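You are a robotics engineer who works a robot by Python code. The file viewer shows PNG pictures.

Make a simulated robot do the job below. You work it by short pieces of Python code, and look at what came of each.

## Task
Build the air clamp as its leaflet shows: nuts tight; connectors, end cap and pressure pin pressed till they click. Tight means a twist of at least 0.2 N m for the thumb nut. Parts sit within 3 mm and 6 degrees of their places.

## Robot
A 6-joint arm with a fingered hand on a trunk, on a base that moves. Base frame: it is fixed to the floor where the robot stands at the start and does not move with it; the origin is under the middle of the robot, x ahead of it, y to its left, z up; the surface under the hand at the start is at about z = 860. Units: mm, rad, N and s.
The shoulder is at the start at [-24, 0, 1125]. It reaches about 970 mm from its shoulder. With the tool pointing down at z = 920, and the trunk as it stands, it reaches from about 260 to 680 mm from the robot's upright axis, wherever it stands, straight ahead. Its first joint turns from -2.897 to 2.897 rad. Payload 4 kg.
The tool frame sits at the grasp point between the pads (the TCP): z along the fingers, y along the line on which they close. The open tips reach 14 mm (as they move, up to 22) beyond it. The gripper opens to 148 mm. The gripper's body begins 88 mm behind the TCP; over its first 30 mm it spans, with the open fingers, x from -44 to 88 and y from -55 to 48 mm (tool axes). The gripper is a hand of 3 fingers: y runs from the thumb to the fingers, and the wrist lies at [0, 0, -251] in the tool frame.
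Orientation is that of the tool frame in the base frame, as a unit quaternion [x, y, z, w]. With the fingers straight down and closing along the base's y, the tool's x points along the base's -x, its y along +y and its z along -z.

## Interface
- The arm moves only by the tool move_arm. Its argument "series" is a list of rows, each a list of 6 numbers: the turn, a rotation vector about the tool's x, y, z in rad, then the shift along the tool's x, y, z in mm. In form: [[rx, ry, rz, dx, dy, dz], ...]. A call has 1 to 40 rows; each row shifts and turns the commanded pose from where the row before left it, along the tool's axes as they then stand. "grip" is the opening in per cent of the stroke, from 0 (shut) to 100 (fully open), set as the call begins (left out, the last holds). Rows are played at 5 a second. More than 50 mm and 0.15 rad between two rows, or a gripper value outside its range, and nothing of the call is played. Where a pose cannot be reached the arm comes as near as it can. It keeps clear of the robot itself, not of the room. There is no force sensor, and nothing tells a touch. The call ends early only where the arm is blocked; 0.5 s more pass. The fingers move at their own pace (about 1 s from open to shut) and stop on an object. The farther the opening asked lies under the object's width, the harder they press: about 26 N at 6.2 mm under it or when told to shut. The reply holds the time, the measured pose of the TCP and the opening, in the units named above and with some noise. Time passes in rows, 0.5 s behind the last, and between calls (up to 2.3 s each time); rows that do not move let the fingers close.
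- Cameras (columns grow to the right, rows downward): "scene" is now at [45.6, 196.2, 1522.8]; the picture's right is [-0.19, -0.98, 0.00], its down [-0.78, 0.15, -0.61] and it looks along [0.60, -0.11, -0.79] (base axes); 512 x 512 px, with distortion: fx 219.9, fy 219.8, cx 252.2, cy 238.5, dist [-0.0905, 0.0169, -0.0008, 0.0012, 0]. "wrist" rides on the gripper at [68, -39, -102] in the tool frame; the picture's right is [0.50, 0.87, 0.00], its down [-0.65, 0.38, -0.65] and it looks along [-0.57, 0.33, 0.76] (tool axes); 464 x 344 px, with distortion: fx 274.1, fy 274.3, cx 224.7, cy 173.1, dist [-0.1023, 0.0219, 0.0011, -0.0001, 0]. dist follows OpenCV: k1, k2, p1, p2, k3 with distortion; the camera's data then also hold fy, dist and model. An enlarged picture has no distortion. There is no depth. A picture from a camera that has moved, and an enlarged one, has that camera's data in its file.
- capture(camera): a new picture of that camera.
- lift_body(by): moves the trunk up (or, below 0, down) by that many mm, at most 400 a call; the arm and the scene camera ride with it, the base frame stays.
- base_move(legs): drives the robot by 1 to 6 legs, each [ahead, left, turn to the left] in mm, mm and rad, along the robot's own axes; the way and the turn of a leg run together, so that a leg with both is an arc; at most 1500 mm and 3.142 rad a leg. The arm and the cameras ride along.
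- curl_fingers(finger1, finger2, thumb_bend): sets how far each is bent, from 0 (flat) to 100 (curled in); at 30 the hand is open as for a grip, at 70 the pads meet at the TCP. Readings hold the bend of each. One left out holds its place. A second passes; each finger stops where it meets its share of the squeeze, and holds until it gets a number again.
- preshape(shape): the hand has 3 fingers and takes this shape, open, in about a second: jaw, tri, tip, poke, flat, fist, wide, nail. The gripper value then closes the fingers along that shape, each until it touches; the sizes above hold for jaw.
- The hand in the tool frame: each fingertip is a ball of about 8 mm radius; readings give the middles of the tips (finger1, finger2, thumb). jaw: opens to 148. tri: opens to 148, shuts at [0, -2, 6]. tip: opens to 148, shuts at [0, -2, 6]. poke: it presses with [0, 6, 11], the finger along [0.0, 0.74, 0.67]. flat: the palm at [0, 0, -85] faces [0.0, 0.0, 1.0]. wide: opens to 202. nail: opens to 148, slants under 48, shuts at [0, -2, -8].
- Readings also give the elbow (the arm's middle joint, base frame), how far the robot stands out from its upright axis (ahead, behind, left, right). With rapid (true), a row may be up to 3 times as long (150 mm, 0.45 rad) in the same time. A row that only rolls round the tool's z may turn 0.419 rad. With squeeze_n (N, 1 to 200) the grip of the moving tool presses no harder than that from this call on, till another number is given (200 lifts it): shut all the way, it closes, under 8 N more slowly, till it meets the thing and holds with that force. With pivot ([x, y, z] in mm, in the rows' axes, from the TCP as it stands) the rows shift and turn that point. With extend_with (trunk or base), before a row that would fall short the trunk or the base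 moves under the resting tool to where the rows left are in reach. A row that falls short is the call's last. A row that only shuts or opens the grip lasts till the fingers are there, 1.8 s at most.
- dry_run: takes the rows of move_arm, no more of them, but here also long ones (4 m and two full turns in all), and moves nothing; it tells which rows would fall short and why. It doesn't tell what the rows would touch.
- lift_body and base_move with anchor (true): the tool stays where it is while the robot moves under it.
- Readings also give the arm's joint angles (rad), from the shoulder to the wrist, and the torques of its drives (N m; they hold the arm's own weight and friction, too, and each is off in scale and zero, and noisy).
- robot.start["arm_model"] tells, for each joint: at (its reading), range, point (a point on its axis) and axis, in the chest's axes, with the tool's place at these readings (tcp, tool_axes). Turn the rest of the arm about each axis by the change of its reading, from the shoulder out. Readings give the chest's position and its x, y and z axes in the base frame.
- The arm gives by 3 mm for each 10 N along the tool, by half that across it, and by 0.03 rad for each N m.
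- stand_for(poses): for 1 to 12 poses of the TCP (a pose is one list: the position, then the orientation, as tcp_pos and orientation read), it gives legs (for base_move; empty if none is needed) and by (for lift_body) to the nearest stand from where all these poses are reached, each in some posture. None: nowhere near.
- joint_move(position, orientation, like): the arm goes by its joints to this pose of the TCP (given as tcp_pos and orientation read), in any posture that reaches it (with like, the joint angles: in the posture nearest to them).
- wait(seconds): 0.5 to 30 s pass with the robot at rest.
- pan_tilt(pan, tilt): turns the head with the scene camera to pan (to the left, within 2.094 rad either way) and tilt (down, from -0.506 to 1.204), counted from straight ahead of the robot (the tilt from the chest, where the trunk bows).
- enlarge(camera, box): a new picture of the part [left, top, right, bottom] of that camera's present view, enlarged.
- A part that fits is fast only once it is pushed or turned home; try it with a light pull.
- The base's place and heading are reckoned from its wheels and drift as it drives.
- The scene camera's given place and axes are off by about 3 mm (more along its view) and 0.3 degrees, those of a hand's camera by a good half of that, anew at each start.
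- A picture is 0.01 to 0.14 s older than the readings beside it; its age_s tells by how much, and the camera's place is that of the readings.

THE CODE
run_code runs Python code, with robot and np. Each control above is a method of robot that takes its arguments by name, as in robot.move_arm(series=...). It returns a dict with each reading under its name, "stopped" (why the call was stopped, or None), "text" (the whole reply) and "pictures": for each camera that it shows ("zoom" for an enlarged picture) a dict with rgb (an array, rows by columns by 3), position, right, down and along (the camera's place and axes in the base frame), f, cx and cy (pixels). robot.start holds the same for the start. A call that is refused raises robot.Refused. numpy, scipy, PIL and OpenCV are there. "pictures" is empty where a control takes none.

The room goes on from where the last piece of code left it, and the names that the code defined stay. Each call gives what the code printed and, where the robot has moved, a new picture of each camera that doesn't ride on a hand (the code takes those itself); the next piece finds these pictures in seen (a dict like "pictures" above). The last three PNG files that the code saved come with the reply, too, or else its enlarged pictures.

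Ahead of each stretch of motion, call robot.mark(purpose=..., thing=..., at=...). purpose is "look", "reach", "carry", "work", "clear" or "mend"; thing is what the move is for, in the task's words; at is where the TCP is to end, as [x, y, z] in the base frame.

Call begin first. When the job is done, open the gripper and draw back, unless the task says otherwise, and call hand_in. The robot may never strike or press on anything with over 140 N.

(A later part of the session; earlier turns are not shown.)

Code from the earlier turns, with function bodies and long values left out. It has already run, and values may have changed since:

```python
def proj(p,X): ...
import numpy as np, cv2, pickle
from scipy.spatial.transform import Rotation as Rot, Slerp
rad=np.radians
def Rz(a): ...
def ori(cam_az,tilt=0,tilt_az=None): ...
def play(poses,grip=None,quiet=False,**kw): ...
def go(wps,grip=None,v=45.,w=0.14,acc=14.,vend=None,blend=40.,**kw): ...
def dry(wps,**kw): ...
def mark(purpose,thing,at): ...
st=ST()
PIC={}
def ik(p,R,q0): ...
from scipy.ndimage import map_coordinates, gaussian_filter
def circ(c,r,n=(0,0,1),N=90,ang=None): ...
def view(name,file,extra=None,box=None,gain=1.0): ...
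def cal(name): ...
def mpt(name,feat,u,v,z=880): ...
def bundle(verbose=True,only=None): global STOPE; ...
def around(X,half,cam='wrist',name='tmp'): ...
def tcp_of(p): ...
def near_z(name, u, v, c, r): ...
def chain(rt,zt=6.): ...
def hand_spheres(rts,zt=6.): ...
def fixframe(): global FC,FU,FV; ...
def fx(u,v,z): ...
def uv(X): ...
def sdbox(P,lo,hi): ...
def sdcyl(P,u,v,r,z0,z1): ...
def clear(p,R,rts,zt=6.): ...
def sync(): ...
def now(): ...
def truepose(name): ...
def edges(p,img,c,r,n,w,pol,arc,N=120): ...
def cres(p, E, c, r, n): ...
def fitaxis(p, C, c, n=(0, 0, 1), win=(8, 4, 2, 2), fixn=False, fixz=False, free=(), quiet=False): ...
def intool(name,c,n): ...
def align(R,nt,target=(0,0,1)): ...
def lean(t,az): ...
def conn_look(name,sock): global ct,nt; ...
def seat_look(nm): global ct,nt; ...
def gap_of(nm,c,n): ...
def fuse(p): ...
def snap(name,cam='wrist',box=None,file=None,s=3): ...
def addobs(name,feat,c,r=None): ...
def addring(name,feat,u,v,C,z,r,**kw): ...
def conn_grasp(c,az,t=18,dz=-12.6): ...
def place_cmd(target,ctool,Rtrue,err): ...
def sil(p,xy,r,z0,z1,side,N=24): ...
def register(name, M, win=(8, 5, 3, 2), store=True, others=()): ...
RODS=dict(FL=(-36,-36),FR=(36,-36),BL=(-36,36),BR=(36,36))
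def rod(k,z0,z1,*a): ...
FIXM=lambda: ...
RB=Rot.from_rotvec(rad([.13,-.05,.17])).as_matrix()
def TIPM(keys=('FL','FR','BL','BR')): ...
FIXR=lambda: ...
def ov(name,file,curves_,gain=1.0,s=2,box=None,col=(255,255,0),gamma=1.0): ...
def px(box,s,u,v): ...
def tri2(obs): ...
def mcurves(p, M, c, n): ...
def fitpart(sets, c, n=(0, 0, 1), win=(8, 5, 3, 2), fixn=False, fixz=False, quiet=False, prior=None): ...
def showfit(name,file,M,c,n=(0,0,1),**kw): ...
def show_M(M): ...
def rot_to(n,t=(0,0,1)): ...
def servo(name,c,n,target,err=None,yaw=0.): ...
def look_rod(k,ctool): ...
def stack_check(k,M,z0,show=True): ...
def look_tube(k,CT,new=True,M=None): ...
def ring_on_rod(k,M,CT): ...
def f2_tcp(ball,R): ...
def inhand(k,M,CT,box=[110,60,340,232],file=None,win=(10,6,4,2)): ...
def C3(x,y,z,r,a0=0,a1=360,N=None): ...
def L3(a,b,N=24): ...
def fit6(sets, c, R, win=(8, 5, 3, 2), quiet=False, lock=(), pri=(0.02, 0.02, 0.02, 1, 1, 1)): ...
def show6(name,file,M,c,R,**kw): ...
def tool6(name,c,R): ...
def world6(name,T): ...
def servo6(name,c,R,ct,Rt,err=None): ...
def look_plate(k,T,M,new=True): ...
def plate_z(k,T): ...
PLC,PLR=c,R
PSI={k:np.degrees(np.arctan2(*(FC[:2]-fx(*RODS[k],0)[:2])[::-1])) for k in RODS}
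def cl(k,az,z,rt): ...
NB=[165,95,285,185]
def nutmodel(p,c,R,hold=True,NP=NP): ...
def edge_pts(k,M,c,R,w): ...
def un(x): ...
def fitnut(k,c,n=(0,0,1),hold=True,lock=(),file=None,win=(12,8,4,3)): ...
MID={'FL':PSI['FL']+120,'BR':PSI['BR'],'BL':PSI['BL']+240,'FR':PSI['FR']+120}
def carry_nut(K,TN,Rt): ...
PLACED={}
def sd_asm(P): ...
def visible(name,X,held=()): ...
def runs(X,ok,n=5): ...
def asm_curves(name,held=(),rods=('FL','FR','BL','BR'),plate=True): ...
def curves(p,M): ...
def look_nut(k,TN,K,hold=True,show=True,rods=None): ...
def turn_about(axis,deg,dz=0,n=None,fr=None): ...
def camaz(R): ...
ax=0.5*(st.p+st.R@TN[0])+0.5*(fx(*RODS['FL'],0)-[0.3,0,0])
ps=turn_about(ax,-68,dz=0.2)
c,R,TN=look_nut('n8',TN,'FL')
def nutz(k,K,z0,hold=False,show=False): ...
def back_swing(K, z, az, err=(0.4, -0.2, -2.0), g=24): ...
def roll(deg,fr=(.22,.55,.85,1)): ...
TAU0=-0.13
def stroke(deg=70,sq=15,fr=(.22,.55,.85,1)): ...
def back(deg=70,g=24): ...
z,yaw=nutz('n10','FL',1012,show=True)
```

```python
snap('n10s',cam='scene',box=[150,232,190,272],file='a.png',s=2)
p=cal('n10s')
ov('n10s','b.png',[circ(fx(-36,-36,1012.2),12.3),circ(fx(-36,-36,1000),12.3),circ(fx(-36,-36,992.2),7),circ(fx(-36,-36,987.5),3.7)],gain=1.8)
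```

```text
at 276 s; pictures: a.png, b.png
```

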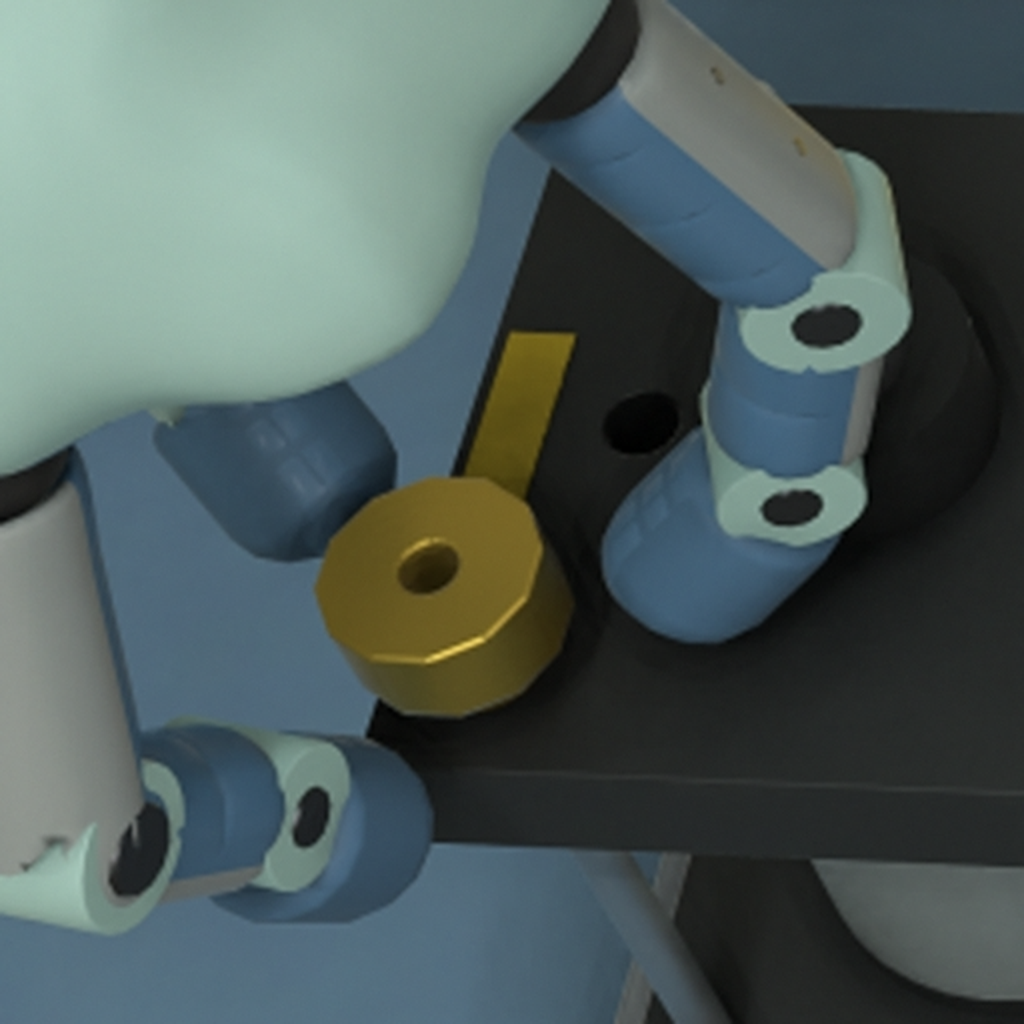

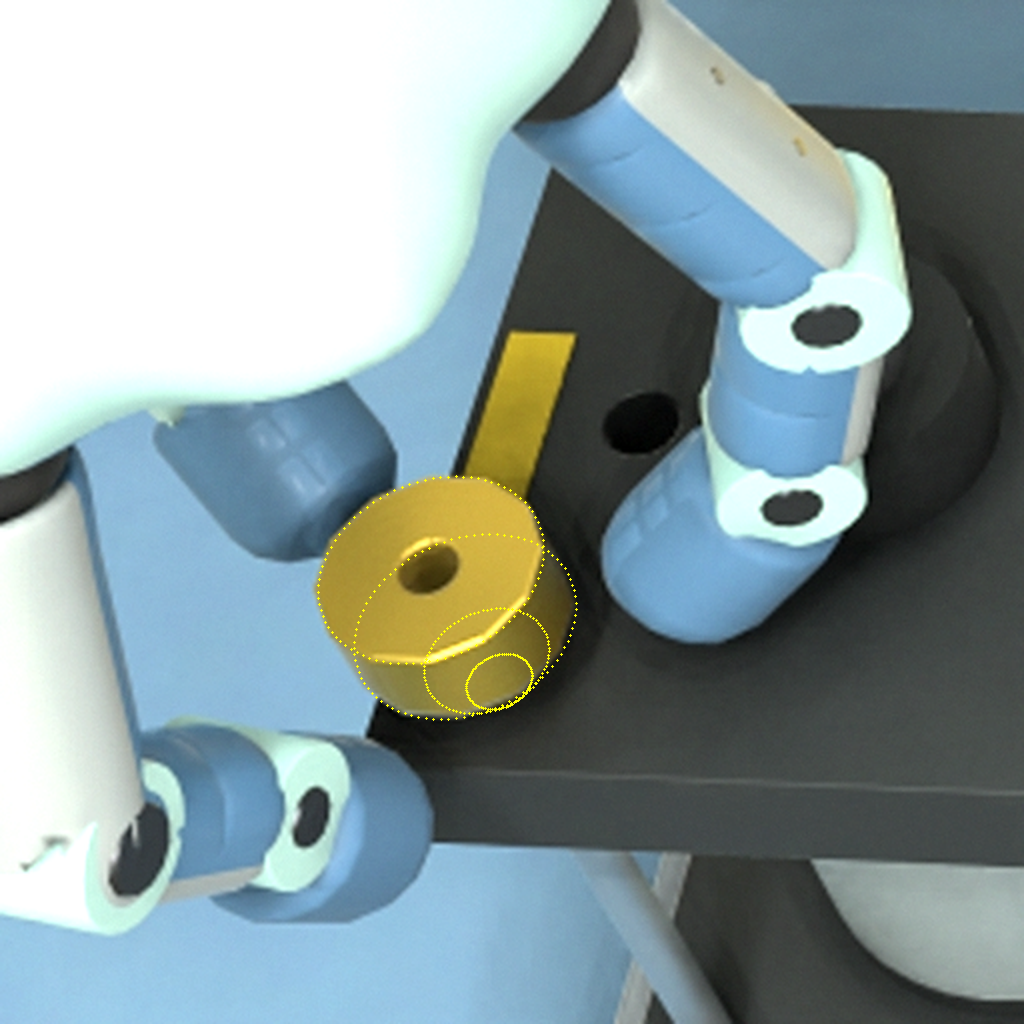

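```python
for i in range(3):
    tw=stroke()
    if abs(tw)>0.15:break
    back()
    z,yaw=nutz('n11','FL',z,show=(i==2))
```

```text
stroke: t 278.0 twist 0.05 tau [-2.54, -25.98, -0.68, -4.93, 0.97, 0.56, -0.08] w 20.4 [[15.1, 9.3, 5.9], [-16.2, 10.5, 5.1], [0.2, -16.2, 5.4]] None
reg [-0.7   0.37  1.75 -0.06  0.18  0.18] res 0.24 205
nut top z 1012.12 side [0.03 0.01] yaw 0.6 in tool [ 0.7   0.52 -2.1 ] err [-0.27 -0.71 -3.67]
stroke: t 282.7 twist -0.02 tau [-1.46, -25.78, -0.66, -5.68, 0.12, 0.02, -0.15] w 20.6 [[16.1, 8.7, 5.7], [-15.0, 9.1, 6.3], [0.5, -16.4, 4.7]] None
reg [-0.65 -0.83  1.79  0.    0.19  0.24] res 0.24 223
nut top z 1011.90 side [-0.08 -0.02] yaw 16.0 in tool [-0.17  0.19 -2.48] err [ 0.18  0.   -4.28]
stroke: t 287.1 twist 0.06 tau [-2.52, -27.26, -0.45, -6.52, 0.73, 0.06, -0.07] w 21.7 [[15.8, 7.7, 6.6], [-14.6, 11.3, 5.2], [0.5, -17.4, 5.3]] None
reg [-1.31 -0.26  1.01  0.01  0.02  0.8 ] res 0.24 189
nut top z 1011.64 side [-0.18 -0.04] yaw 19.0 in tool [ 0.89  0.1  -1.44] err [-0.14 -1.06 -3.5 ]
at 289 s; pictures: scene, a.png, b.png
```

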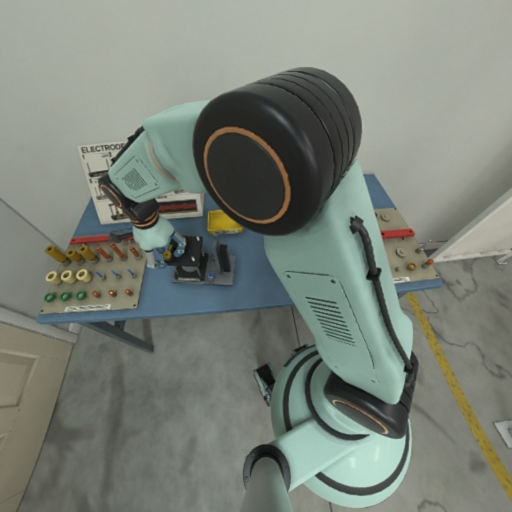

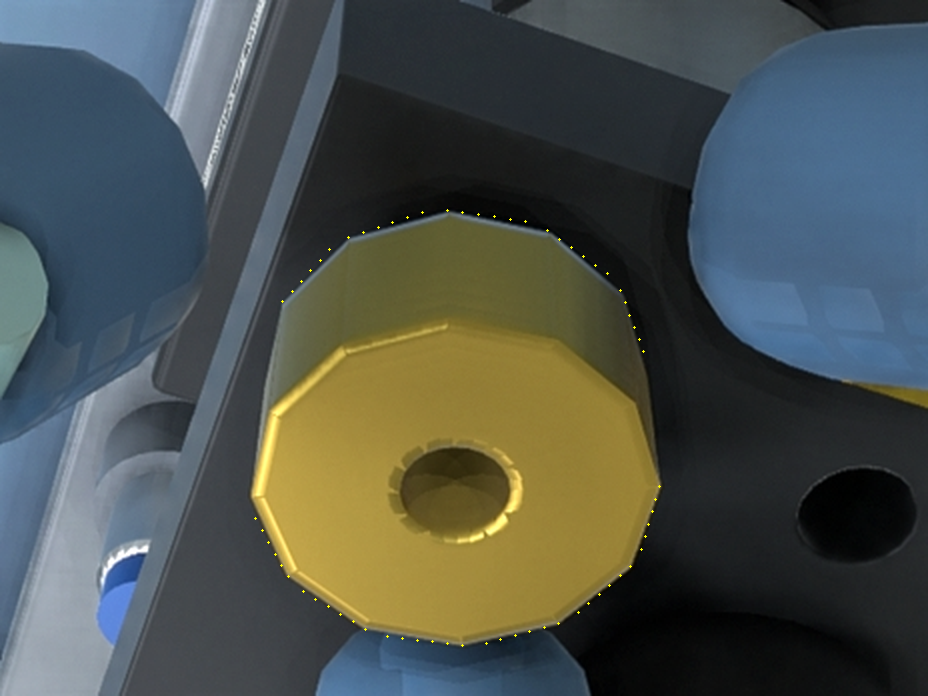

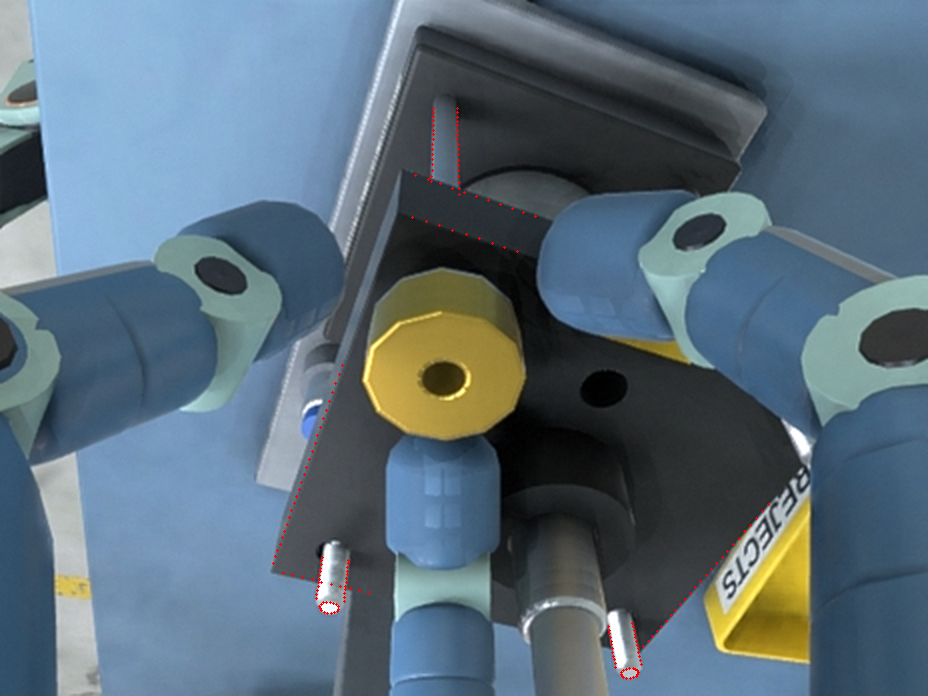

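```python
TH=np.array([0,-8.4,6.0]);RTIP=10.
def crank_R(K): return ori(MID[K],18,PSI[K]+180)
def crank_pose(K,ang,z,r=9.,err=(0.3,-0.3,-3.0),TH=TH):
    R0=crank_R(K);ctr=fx(*RODS[K],z+RTIP)+r*np.array([np.cos(ang),np.sin(ang),0])
    return ctr-R0@TH-np.array(err),RB@R0
R0=crank_R('FL');print([ (R0@np.array(t))[2].round(1) for t in ([7.2,4.3,6],[-7.6,4.3,6],TH)])
for zt in (1011.6,1007.5):
    print(min(([x for x in clear(crank_pose('FL',a,zt,err=(0,0,0))[0],R0,7) if x[0] not in RODS][0] for a in np.arange(0,6.28,.5)),key=lambda x:x[1][0]))
a0=rad(PSI['FL']+180)
p1,R1=crank_pose('FL',a0,1011.6)
print(p1,st.p,ik(p1,R1,st.r['joint angles']))
dry([(st.p+[0,0,22],st.R),(p1+[0,0,4],R1),(p1,R1)])
```

```text
[np.float64(-4.4), np.float64(-4.4), np.float64(-8.3)]
('prod', (14.5, 'f'))
('prod', (14.3, 'f'))
[ 466.93  439.58 1032.9 ] [ 468.6   437.23 1013.7 ] (array([-0.71,  0.47,  0.  ,  1.56, -0.41,  1.17,  2.14]), np.float64(1.685791611795383e-13))
8 every row is in reach
fingertips at the last pose, as now bent (base frame): [[494.0, 443.0, 1028.0], [459.0, 415.0, 1028.0], [453.0, 458.0, 1016.0]]
at 289 s; pictures: scene
```

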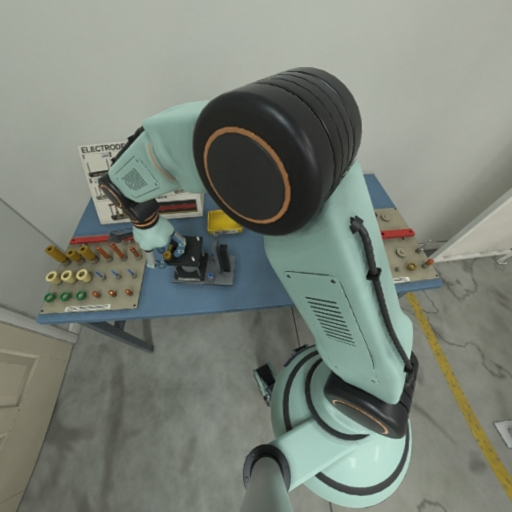

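```python
mark('work','thumb nut',p1)
P0=st.p.copy()
go([(P0+[0,0,23],RB@ori(MID['FL']+18))],v=14,w=.14,acc=7,vend=9,quiet=True)
go([(p1+[0,0,3],R1)],grip=0,squeeze_n=15,v=14,w=.14,acc=9,vend=7)
snap('k1',box=[150,95,310,215],file='a.png',s=2)
snap('k1s',cam='scene',box=[140,225,185,270],file='b.png',s=2)
pt,Rr=truepose('k1');print('thumb',uv(pt+Rr@TH)-[-36,-36,RTIP])
```

```text
t 291.7 tcp [ 467.4  440.2 1031.4] err [ 0.47  0.62 -4.5 ] rot err deg [ 0.11  0.37 -0.28] w 0.0 stopped None
  tips [[9.1, 4.7, 6.6], [-7.9, 4.7, 7.2], [-0.1, -6.4, 6.8]] q [-0.705, 0.469, 0.0, 1.552, -0.405, 1.175, 2.142] tau [-1.3, -24.65, -0.36, -5.48, -0.51, 0.37, -0.06]
thumb [  -7.98   -6.33 1014.27]
at 292 s; pictures: scene, a.png, b.png
```

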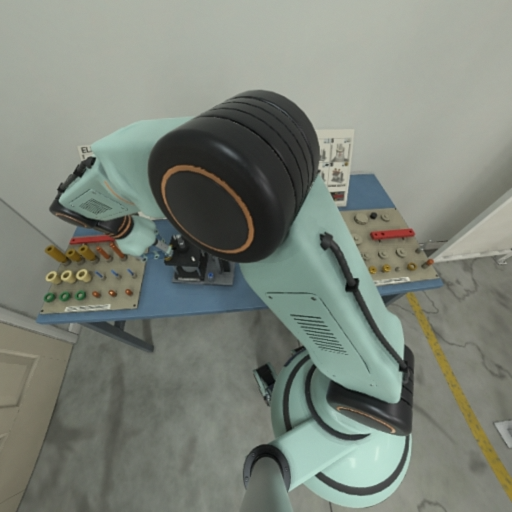

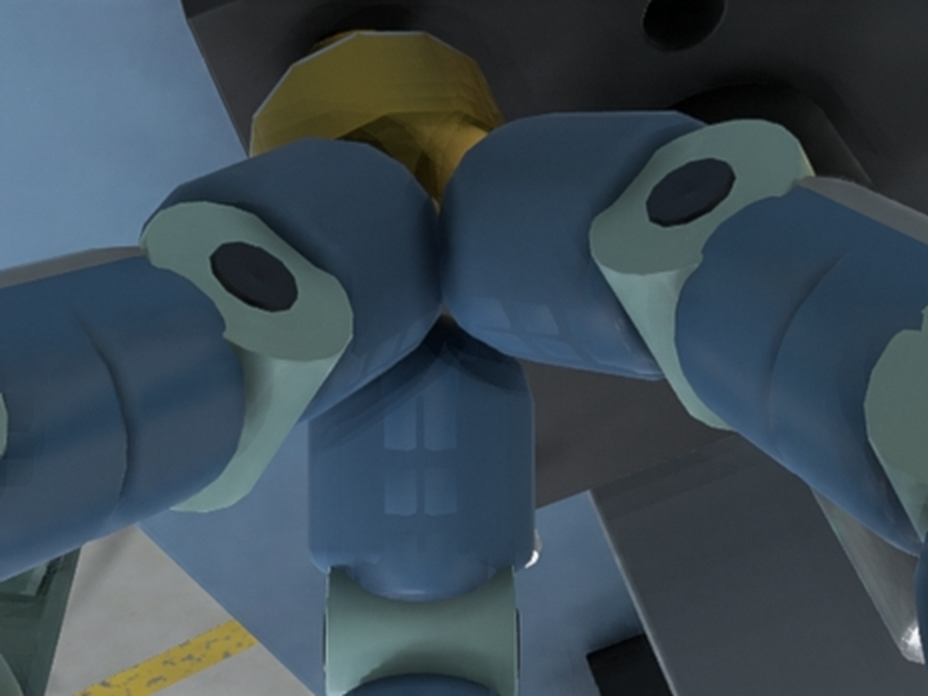

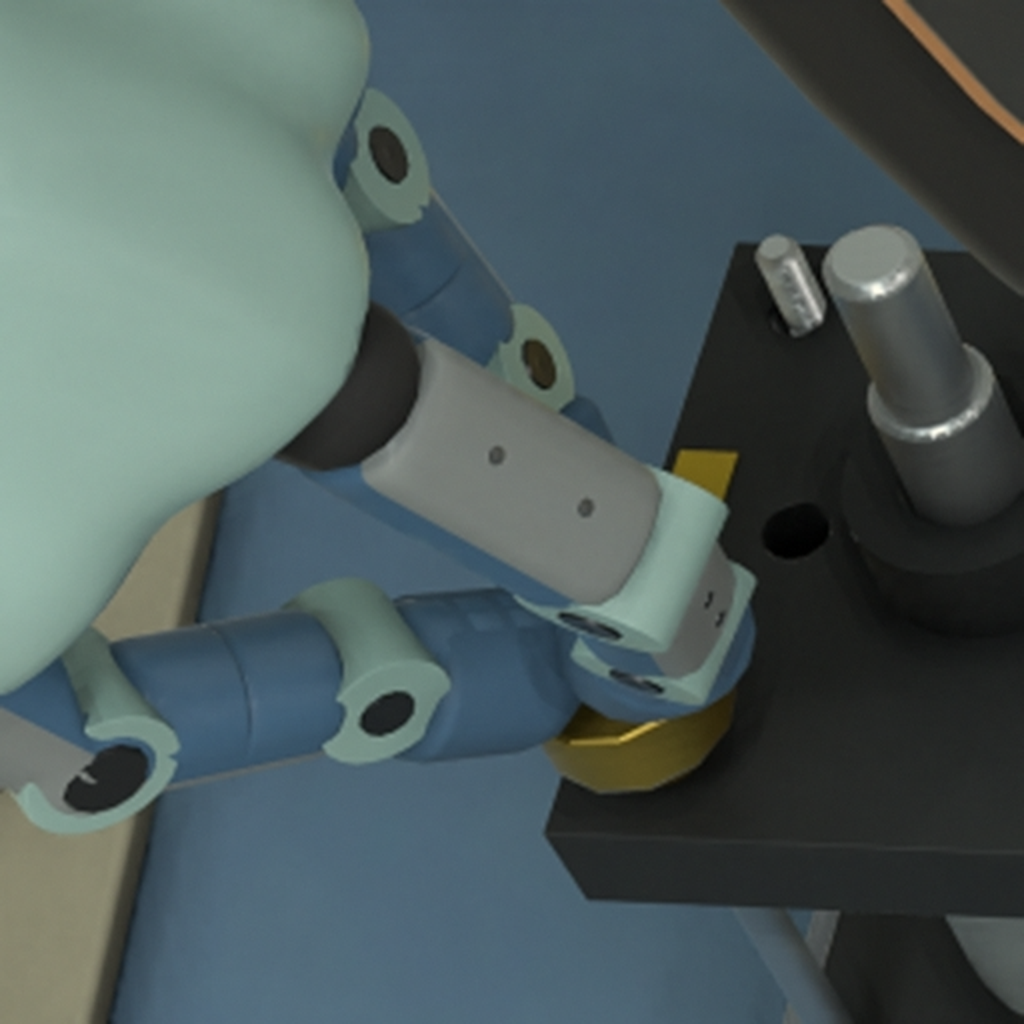

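```python
ERRK=(0.6,0.6,-3.9)
p1,R1=crank_pose('FL',a0,1011.6-0.8,err=ERRK)
print(p1-st.p)
play([(p1+[0,0,1.2],R1),(p1,R1)])
snap('k2s',cam='scene',box=[140,225,185,270],file='b.png',s=2)
pt,Rr=truepose('k1')
```

```text
[-0.3 -0.9 -2.9]
t 292.2 tcp [ 466.8  439.  1030. ] err [ 0.17  0.32 -3.  ] rot err deg [-0.04  0.46 -0.2 ] w 0.0 stopped None
  tips [[5.5, 3.5, 5.6], [-6.1, 3.6, 6.0], [0.1, -4.6, 6.0]] q [-0.705, 0.469, 0.0, 1.559, -0.405, 1.168, 2.142] tau [-1.06, -25.68, -0.29, -5.18, -0.41, 0.29, -0.12]
at 292 s; pictures: scene, b.png
```

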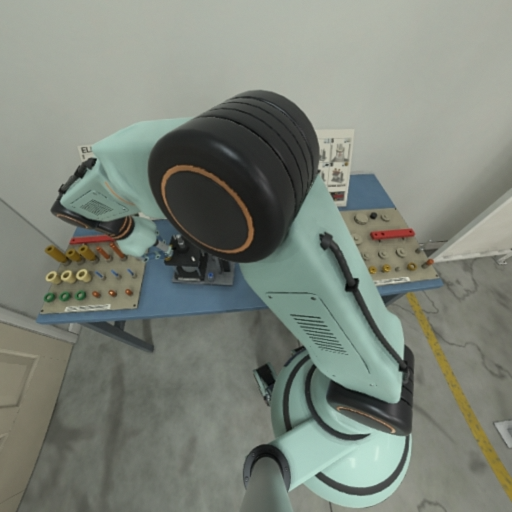

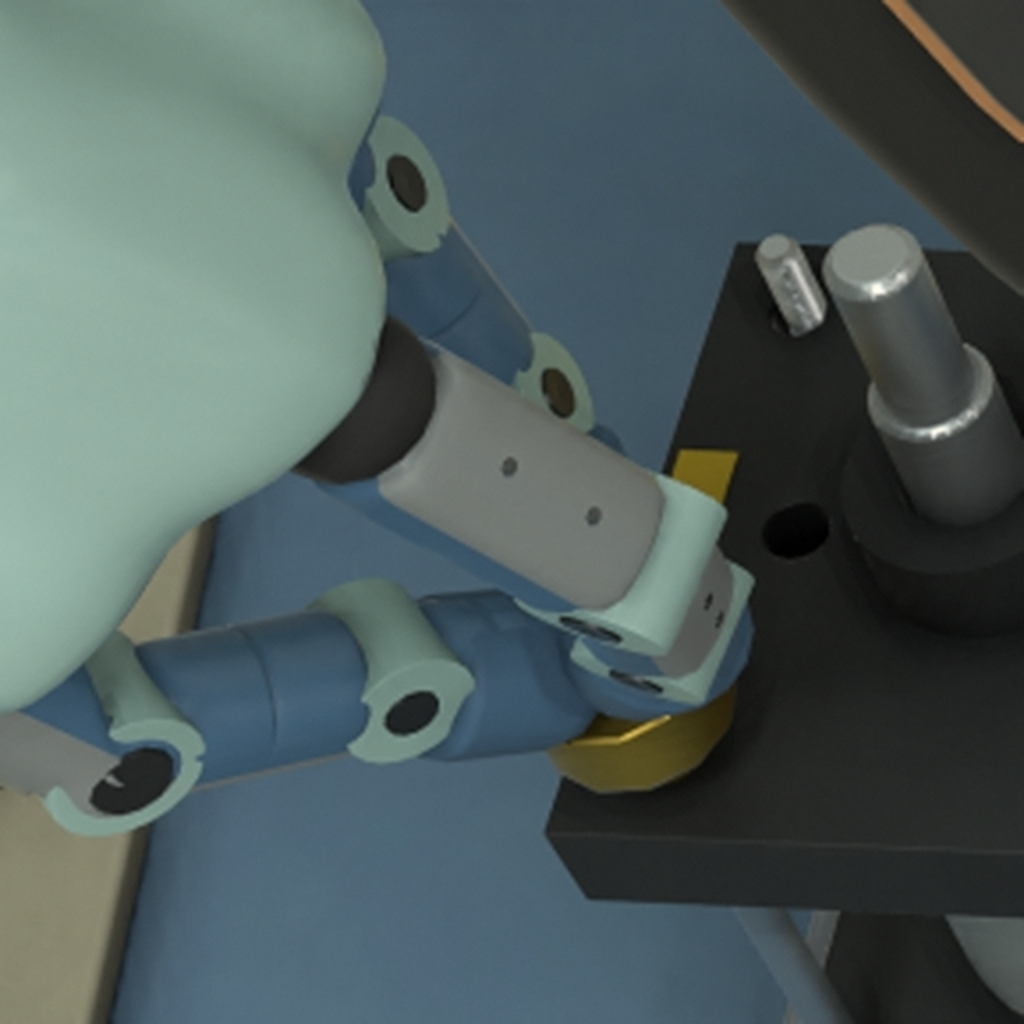

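```python
TH2=np.array([0,-6.6,6.0])
ZK=1011.6-0.8-1.7
p1,R1=crank_pose('FL',a0,ZK,err=ERRK,TH=TH2)
print(p1-st.p)
play([(p1,R1)])
snap('k3s',cam='scene',box=[140,225,185,270],file='b.png',s=2)
```

```text
[-1.06  1.35 -2.26]
t 292.7 tcp [ 466.8  441.4 1028.7] err [ 1.23  1.37 -2.05] rot err deg [ 0.1   0.39 -0.18] w 0.0 stopped None
  tips [[7.0, 5.3, 6.1], [-5.2, 5.2, 6.0], [-0.5, -4.0, 5.4]] q [-0.707, 0.473, 0.0, 1.557, -0.407, 1.166, 2.145] tau [-1.77, -22.26, -0.58, -5.19, 0.12, 0.01, -0.04]
at 293 s; pictures: scene, b.png
```

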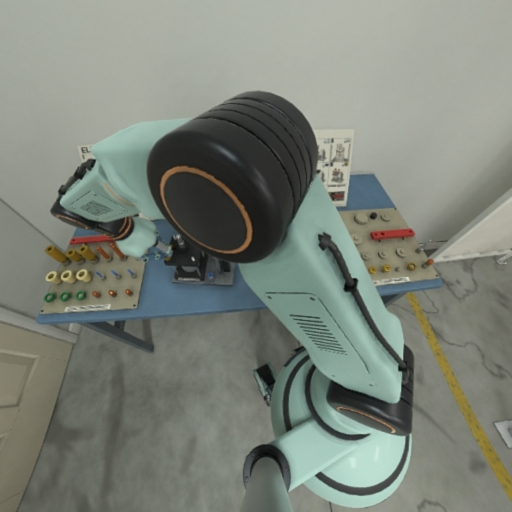

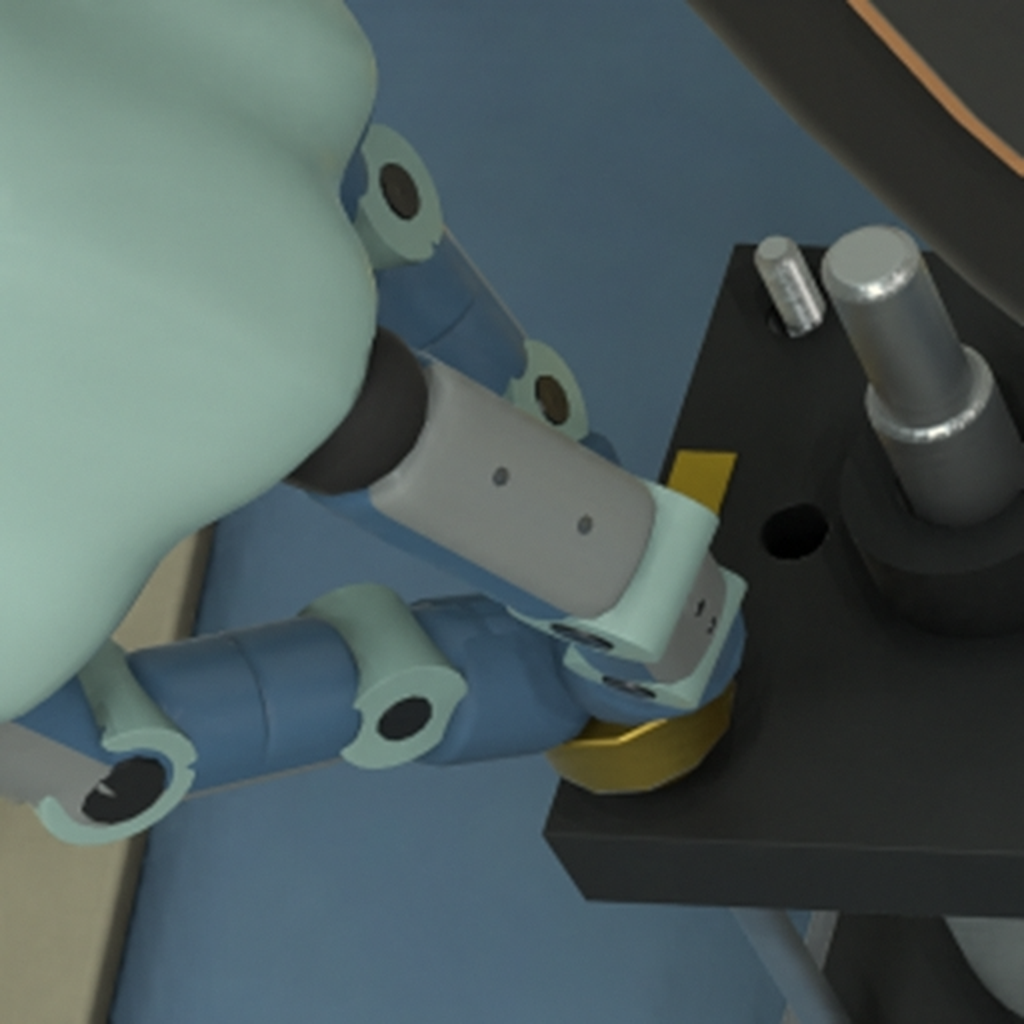

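```python
def crank(K,a0,turns,z0,pitch=0.9,per=10,r=9.,TH=TH2):
    n=int(round(turns*per));ps=[]
    for i in range(1,n+1):
        f=i/per;ps.append(crank_pose(K,a0-2*np.pi*f,z0-pitch*f,r=r,err=ERRK,TH=TH))
    return ps
ps=crank('FL',a0,2,ZK)
mark('work','thumb nut',ps[-1][0])
play(ps)
snap('k4s',cam='scene',box=[140,225,185,270],file='b.png',s=2)
snap('k4',box=[150,95,310,215],file='a.png',s=2)
def scene_z(k,K,z0):
    PL2=[C3(-27,0,0,4.42),L3((-46,-48,0),(0,-48,0)),L3((-46,-48,-16),(0,-48,-16))]
    register(k,[PLC+X@PLR.T for X in PL2],win=(8,5,3,2))
    p=cal(k);c=fx(*RODS[K],z0);c1,_=fitpart([(k,[('c',-12.38,12.22,[(-50,50)])])],c,win=(24,14,8,4),fixn=True,fixz=True,quiet=True)
    o=np.array(p['position']);d=c1-[0,0,12.4]-o;t=((c[:2]-o[:2])@d[:2])/(d[:2]@d[:2]);c3=o+t*d;print(k,'top z %.2f'%(c3[2]+12.4),(c3-c)[:2])
scene_z('k3s','FL',1011.6);scene_z('k4s','FL',1010.6)
```

```text
t 297.2 tcp [ 466.4  441.  1027.7] err [ 0.83  0.97 -1.25] rot err deg [-0.11  0.32 -0.19] w 0.0 stopped None
  tips [[7.0, 5.3, 6.1], [-5.2, 5.2, 6.0], [0.5, -4.5, 4.7]] q [-0.707, 0.475, 0.0, 1.555, -0.405, 1.168, 2.145] tau [-1.14, -22.64, -0.51, -5.43, -0.23, -0.19, -0.19]
reg [ 0.69  0.66  1.46 -0.04  0.2  -0.01] res 0.54 55
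k3s top z 1010.85 [ 0.33 -0.51]
reg [ 0.82  0.48  1.08 -0.04  0.19 -0.07] res 0.48 50
k4s top z 1010.90 [ 0.33 -0.51]
at 297 s; pictures: scene, b.png, a.png
```

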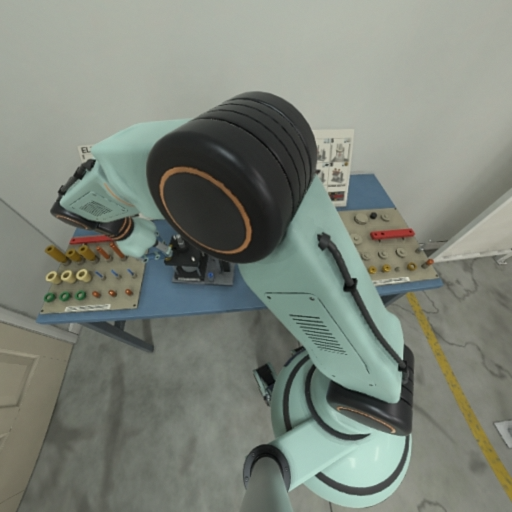

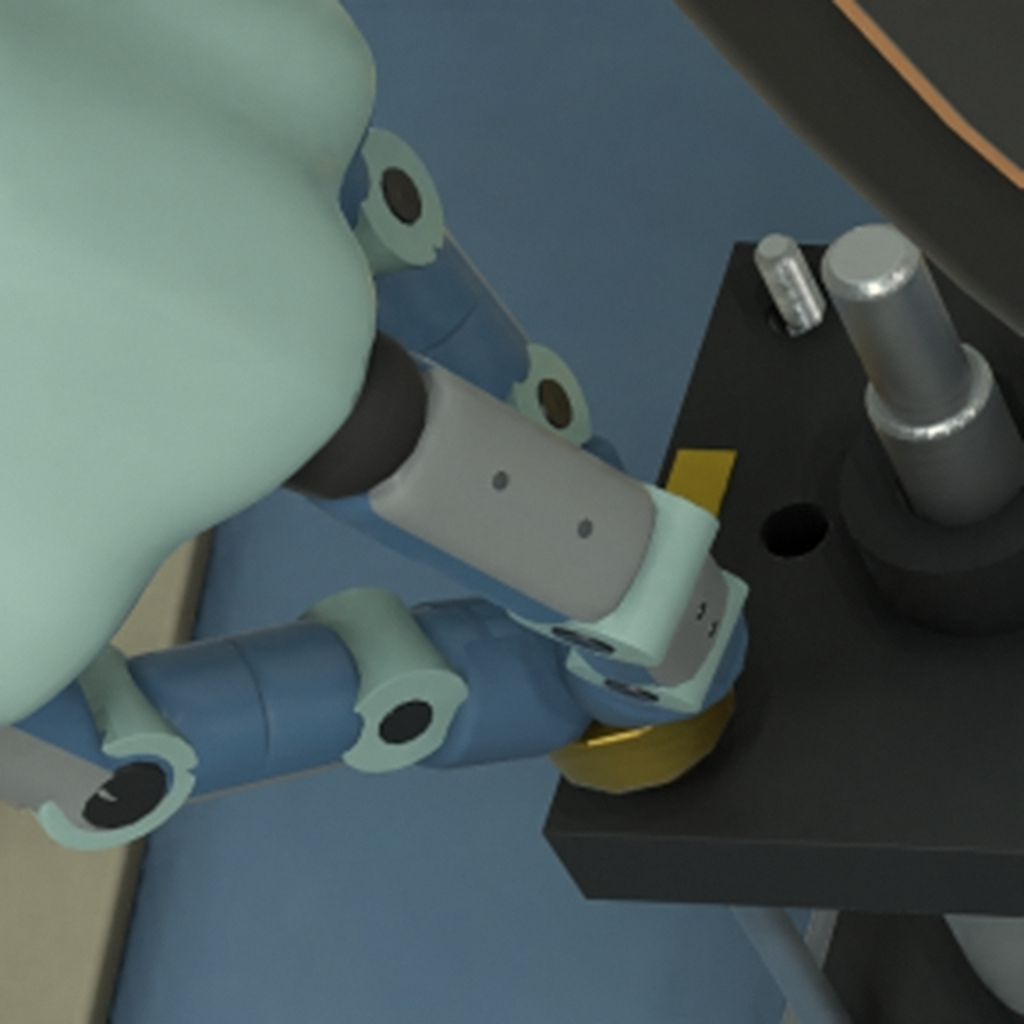

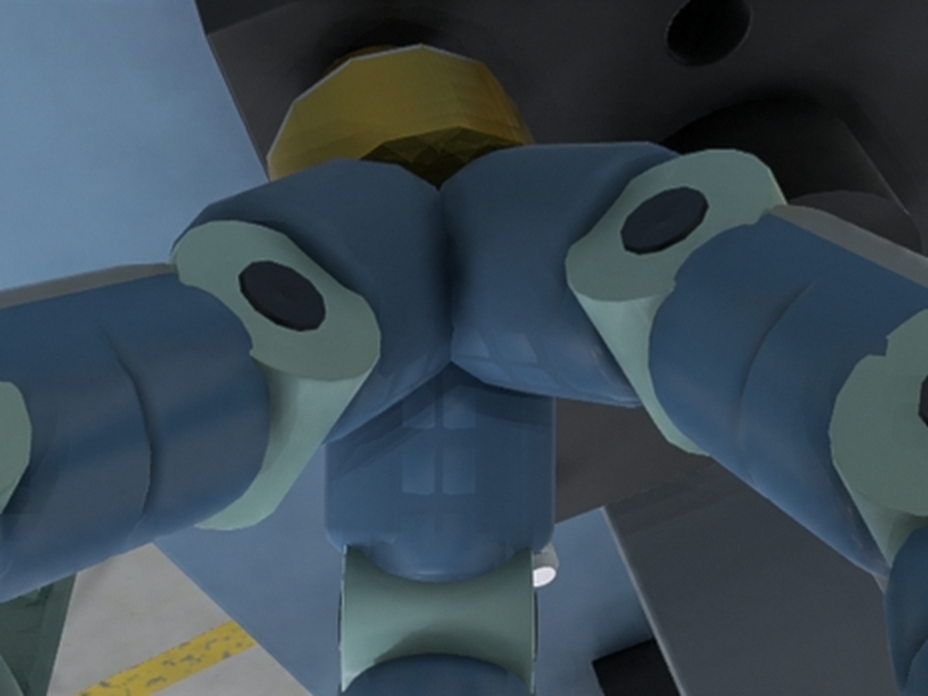

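```python
def poly_z(k,K,z0,PL,arc=60,file=None):
    register(k,[PLC+X@PLR.T for X in PL],win=(8,5,3,2,2))
    p=cal(k);c=fx(*RODS[K],z0);img=gaussian_filter(PIC[k]['rgb'].astype(float),(.8,.8,0));gm=np.sqrt(sum(np.gradient(img,axis=a)**2 for a in (0,1)).sum(2));best=None
    o=np.array(p['position']);a0=np.degrees(np.arctan2(*(o-c)[1::-1]))
    for y in np.arange(0,30,1.):
        a=rad(np.linspace(a0-arc,a0+arc,80));ph=(np.degrees(a)-y)%30-15;r=12.5*np.cos(rad(15))/np.cos(rad(ph))
        for dz in np.arange(-3,1.5,.1):
            for ds in (-.6,-.3,0,.3,.6):
                X=c+np.c_[r*np.cos(a)-ds*np.sin(rad(a0)),r*np.sin(a)+ds*np.cos(rad(a0)),np.full(80,dz-12.38)];q=proj(p,X);s=np.log(1+map_coordinates(gm,[q[:,1],q[:,0]],order=1,mode='nearest')).mean()
                if best is None or s>best[0]:best=(s,y,dz,ds,X)
    print(k,'top z %.2f yaw %.0f side %.1f'%(z0+best[2],best[1],best[3]))
    if file:ov(k,file,[best[4]]+[PLC+X@PLR.T for X in PL],gain=1.6)
PLs=[C3(-27,0,0,4.42),L3((-46,-48,0),(0,-48,0)),L3((-46,-48,-16),(-15,-48,-16)),L3((-48,20,0),(-48,44,0))]
for k in ('k1s','k3s','k4s'):poly_z(k,'FL',1011.6,PLs,arc=45,file='b.png')
PLw=[C3(-27,0,0,4.42),L3((-48,-36,0),(-48,-20,0))]
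for k in ('k1','k4'):poly_z(k,'FL',1011.6,PLw,file='a.png')
```

```text
reg [ 0.9   0.34 -0.09  0.03  0.08 -0.09] res 0.14 68
k1s top z 1011.40 yaw 16 side 0.3
reg [ 0.75  0.4   0.18 -0.03  0.11 -0.05] res 0.15 62
k3s top z 1011.40 yaw 15 side 0.3
reg [ 0.8   0.34  0.25 -0.02  0.12 -0.09] res 0.20 61
k4s top z 1011.30 yaw 27 side 0.3
reg [-1.65  0.03  0.36 -0.01 -0.07 -0.02] res 0.11 15
k1 top z 1010.90 yaw 15 side 0.3
reg [-1.4   0.37  0.62 -0.02 -0.07 -0.02] res 0.22 17
k4 top z 1010.60 yaw 27 side 0.3
at 297 s; pictures: b.png, a.png
```

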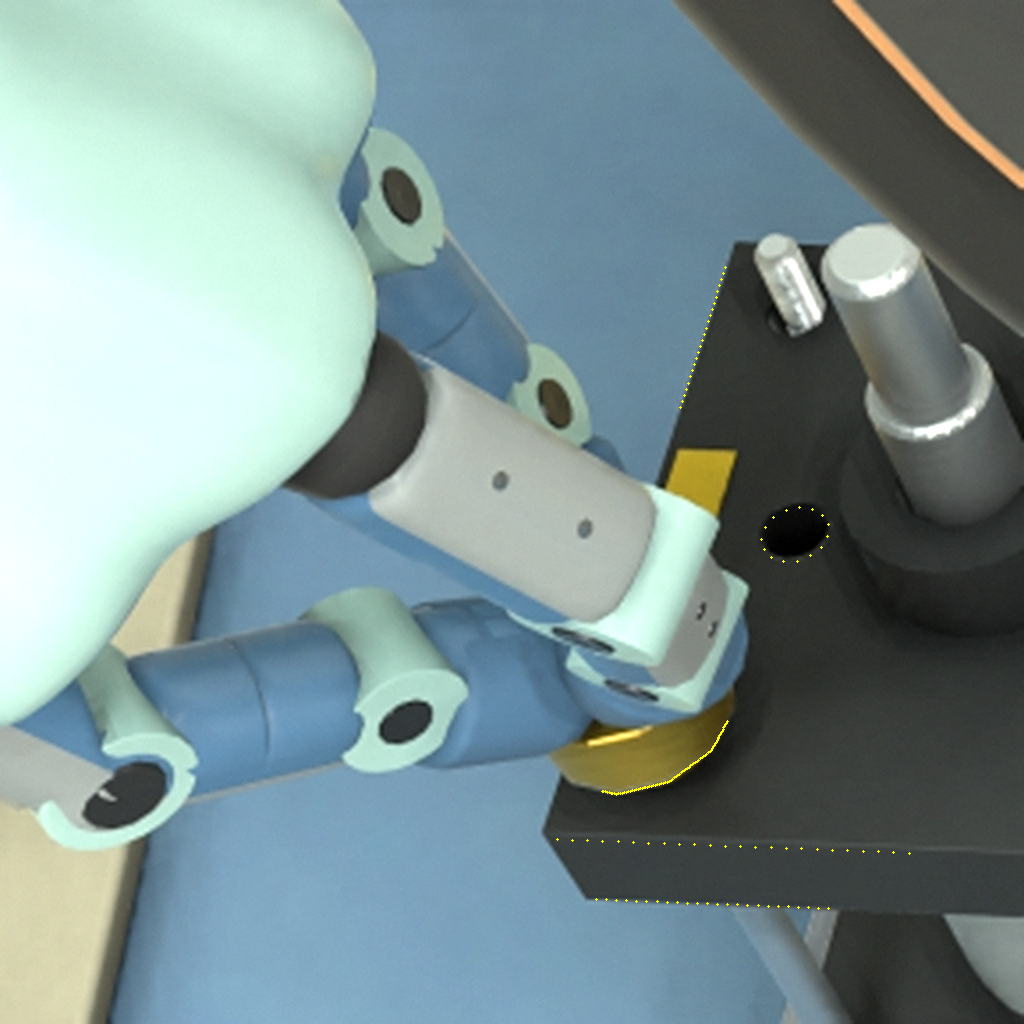

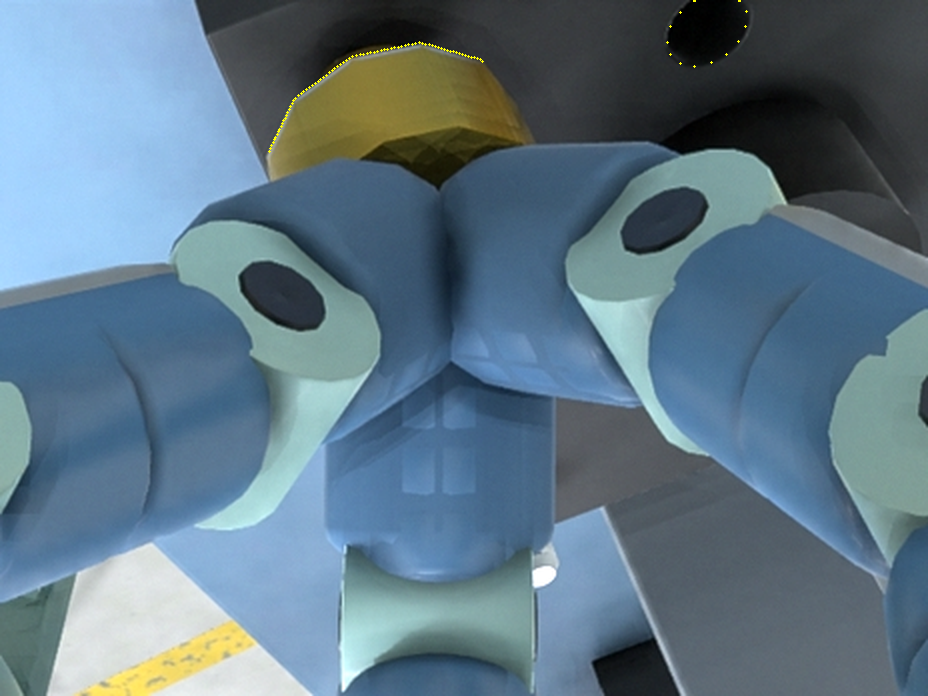

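```python
ZK2=ZK-1.8-2.6
ps=[crank_pose('FL',a0,ZK2,r=9.6,err=ERRK,TH=TH2)]+crank('FL',a0,2,ZK2,pitch=0.4,r=9.6)
mark('work','thumb nut',ps[-1][0])
play(ps)
snap('k5s',cam='scene',box=[140,225,185,270],s=2)
snap('k5',box=[150,95,310,215],s=2)
poly_z('k5s','FL',1011.6,PLs,arc=45,file='b.png');poly_z('k5','FL',1011.6,PLw,file='a.png')
```

```text
t 301.8 tcp [ 467.1  435.  1023.7] err [ 1.9  -5.5  -1.85] rot err deg [-0.5   0.4  -0.35] w 0.0 stopped None
  tips [[1.3, 13.4, 5.8], [-8.8, 5.1, 8.4], [0.5, 2.3, 2.3]] q [-0.705, 0.48, 0.0, 1.566, -0.41, 1.162, 2.152] tau [-3.77, -21.57, -0.61, -7.56, 0.76, -3.25, -0.23]
reg [ 0.87  0.34  0.05  0.    0.09 -0.06] res 0.16 62
k5s top z 1010.90 yaw 4 side 0.3
reg [-1.93 -0.01  0.52 -0.   -0.08 -0.03] res 0.17 14
k5 top z 1010.30 yaw 7 side 0.3
at 302 s; pictures: scene, b.png, a.png
```

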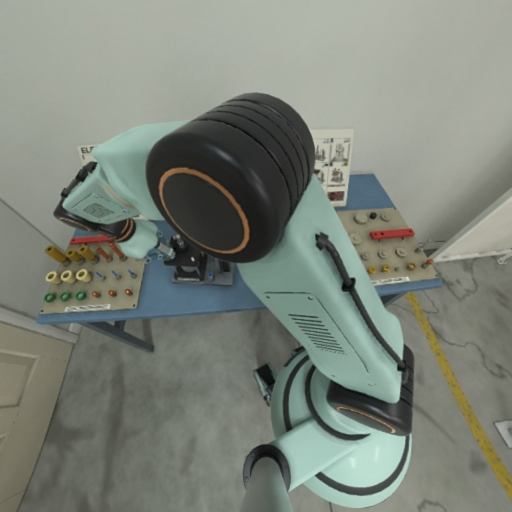

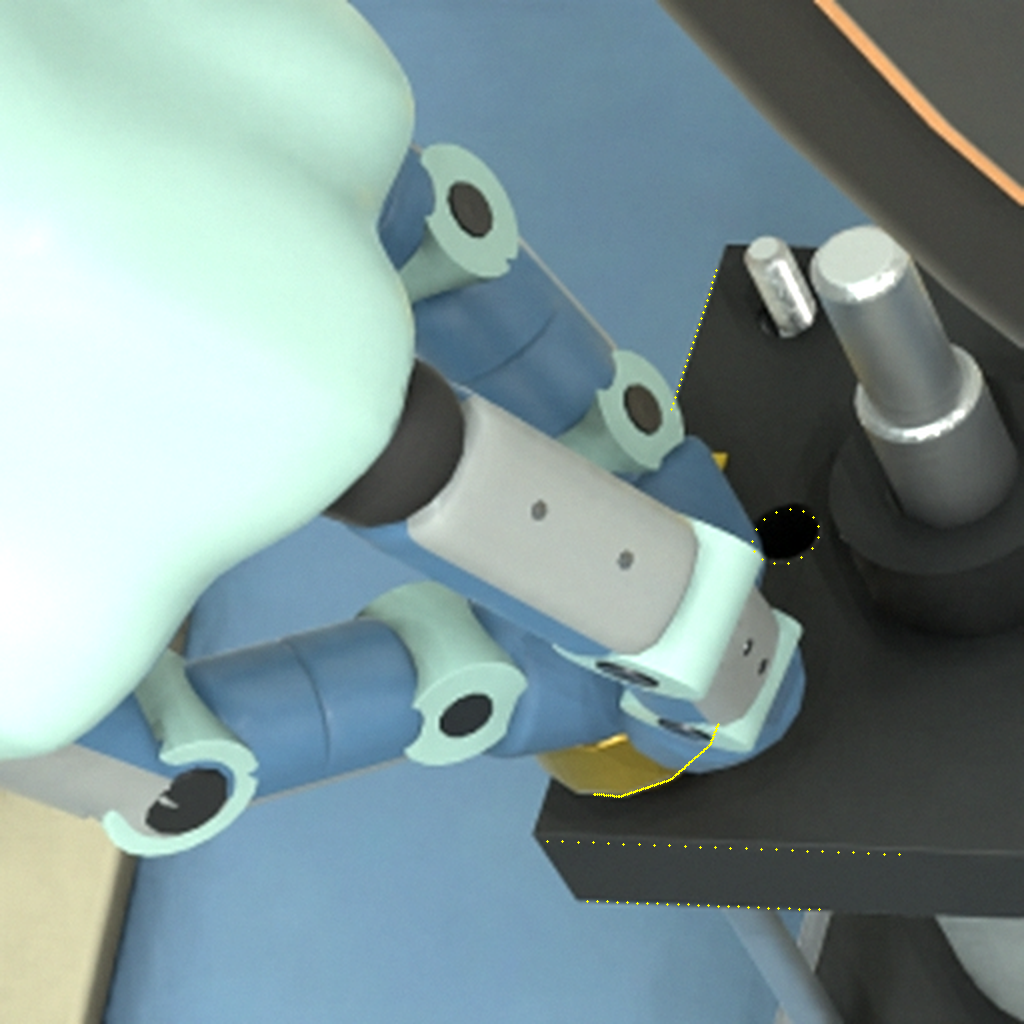

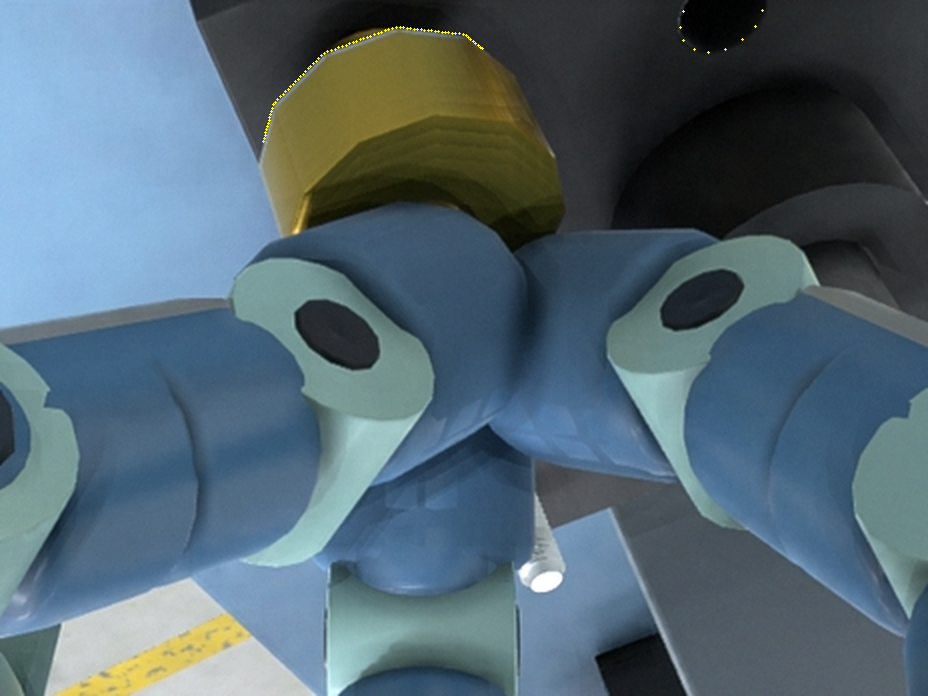

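```python
P0=st.p.copy();R0=st.R.copy()
mark('work','thumb nut',fx(*RODS['FL'],1010))
play([(P0+[0.5,-1.5,4],R0),(P0+[0.5,-2,9],R0),(P0+[0.5,-2,13],R0)])
Rn=RB@ori(MID['FL']+36);pn=fx(*RODS['FL'],1010.3)-np.array([0.1,-0.4,-3.8])
go([(pn+[0,0,22],Rn),(pn,Rn)],grip=24,v=14,w=.145,acc=9,vend=5,blend=4)
z,yaw=nutz('n12','FL',1011,show=True)
```

```text
t 302.9 tcp [ 465.4  440.  1034.9] err [-0.3   1.5  -3.65] rot err deg [ 0.1   0.39 -0.18] w 0.0 stopped None
  tips [[2.8, 9.0, 5.6], [-8.7, 2.6, 7.3], [0.4, -1.6, 5.1]] q [-0.707, 0.464, 0.0, 1.552, -0.403, 1.178, 2.138] tau [-0.91, -24.77, -0.4, -5.03, -0.39, 0.26, -0.07]
t 304.9 tcp [ 468.7  438.3 1009.5] err [-0.2   0.87 -4.6 ] rot err deg [-0.11  0.21 -0.16] w 35.3 stopped None
  tips [[21.8, 12.6, 5.2], [-22.0, 12.9, 5.8], [0.4, -26.2, 5.8]] q [-0.557, 0.417, 0.0, 1.655, -0.082, 0.958, 1.218] tau [-1.06, -23.52, -0.48, -5.37, -0.1, 0.04, -0.08]
reg [ 0.11  0.15  1.49 -0.02  0.29  0.28] res 0.24 208
nut top z 1011.09 side [-0.03 -0.01] yaw 15.2 in tool [-0.81  0.26 -1.55] err [ 0.05  0.45 -4.56]
at 305 s; pictures: scene, a.png, b.png
```

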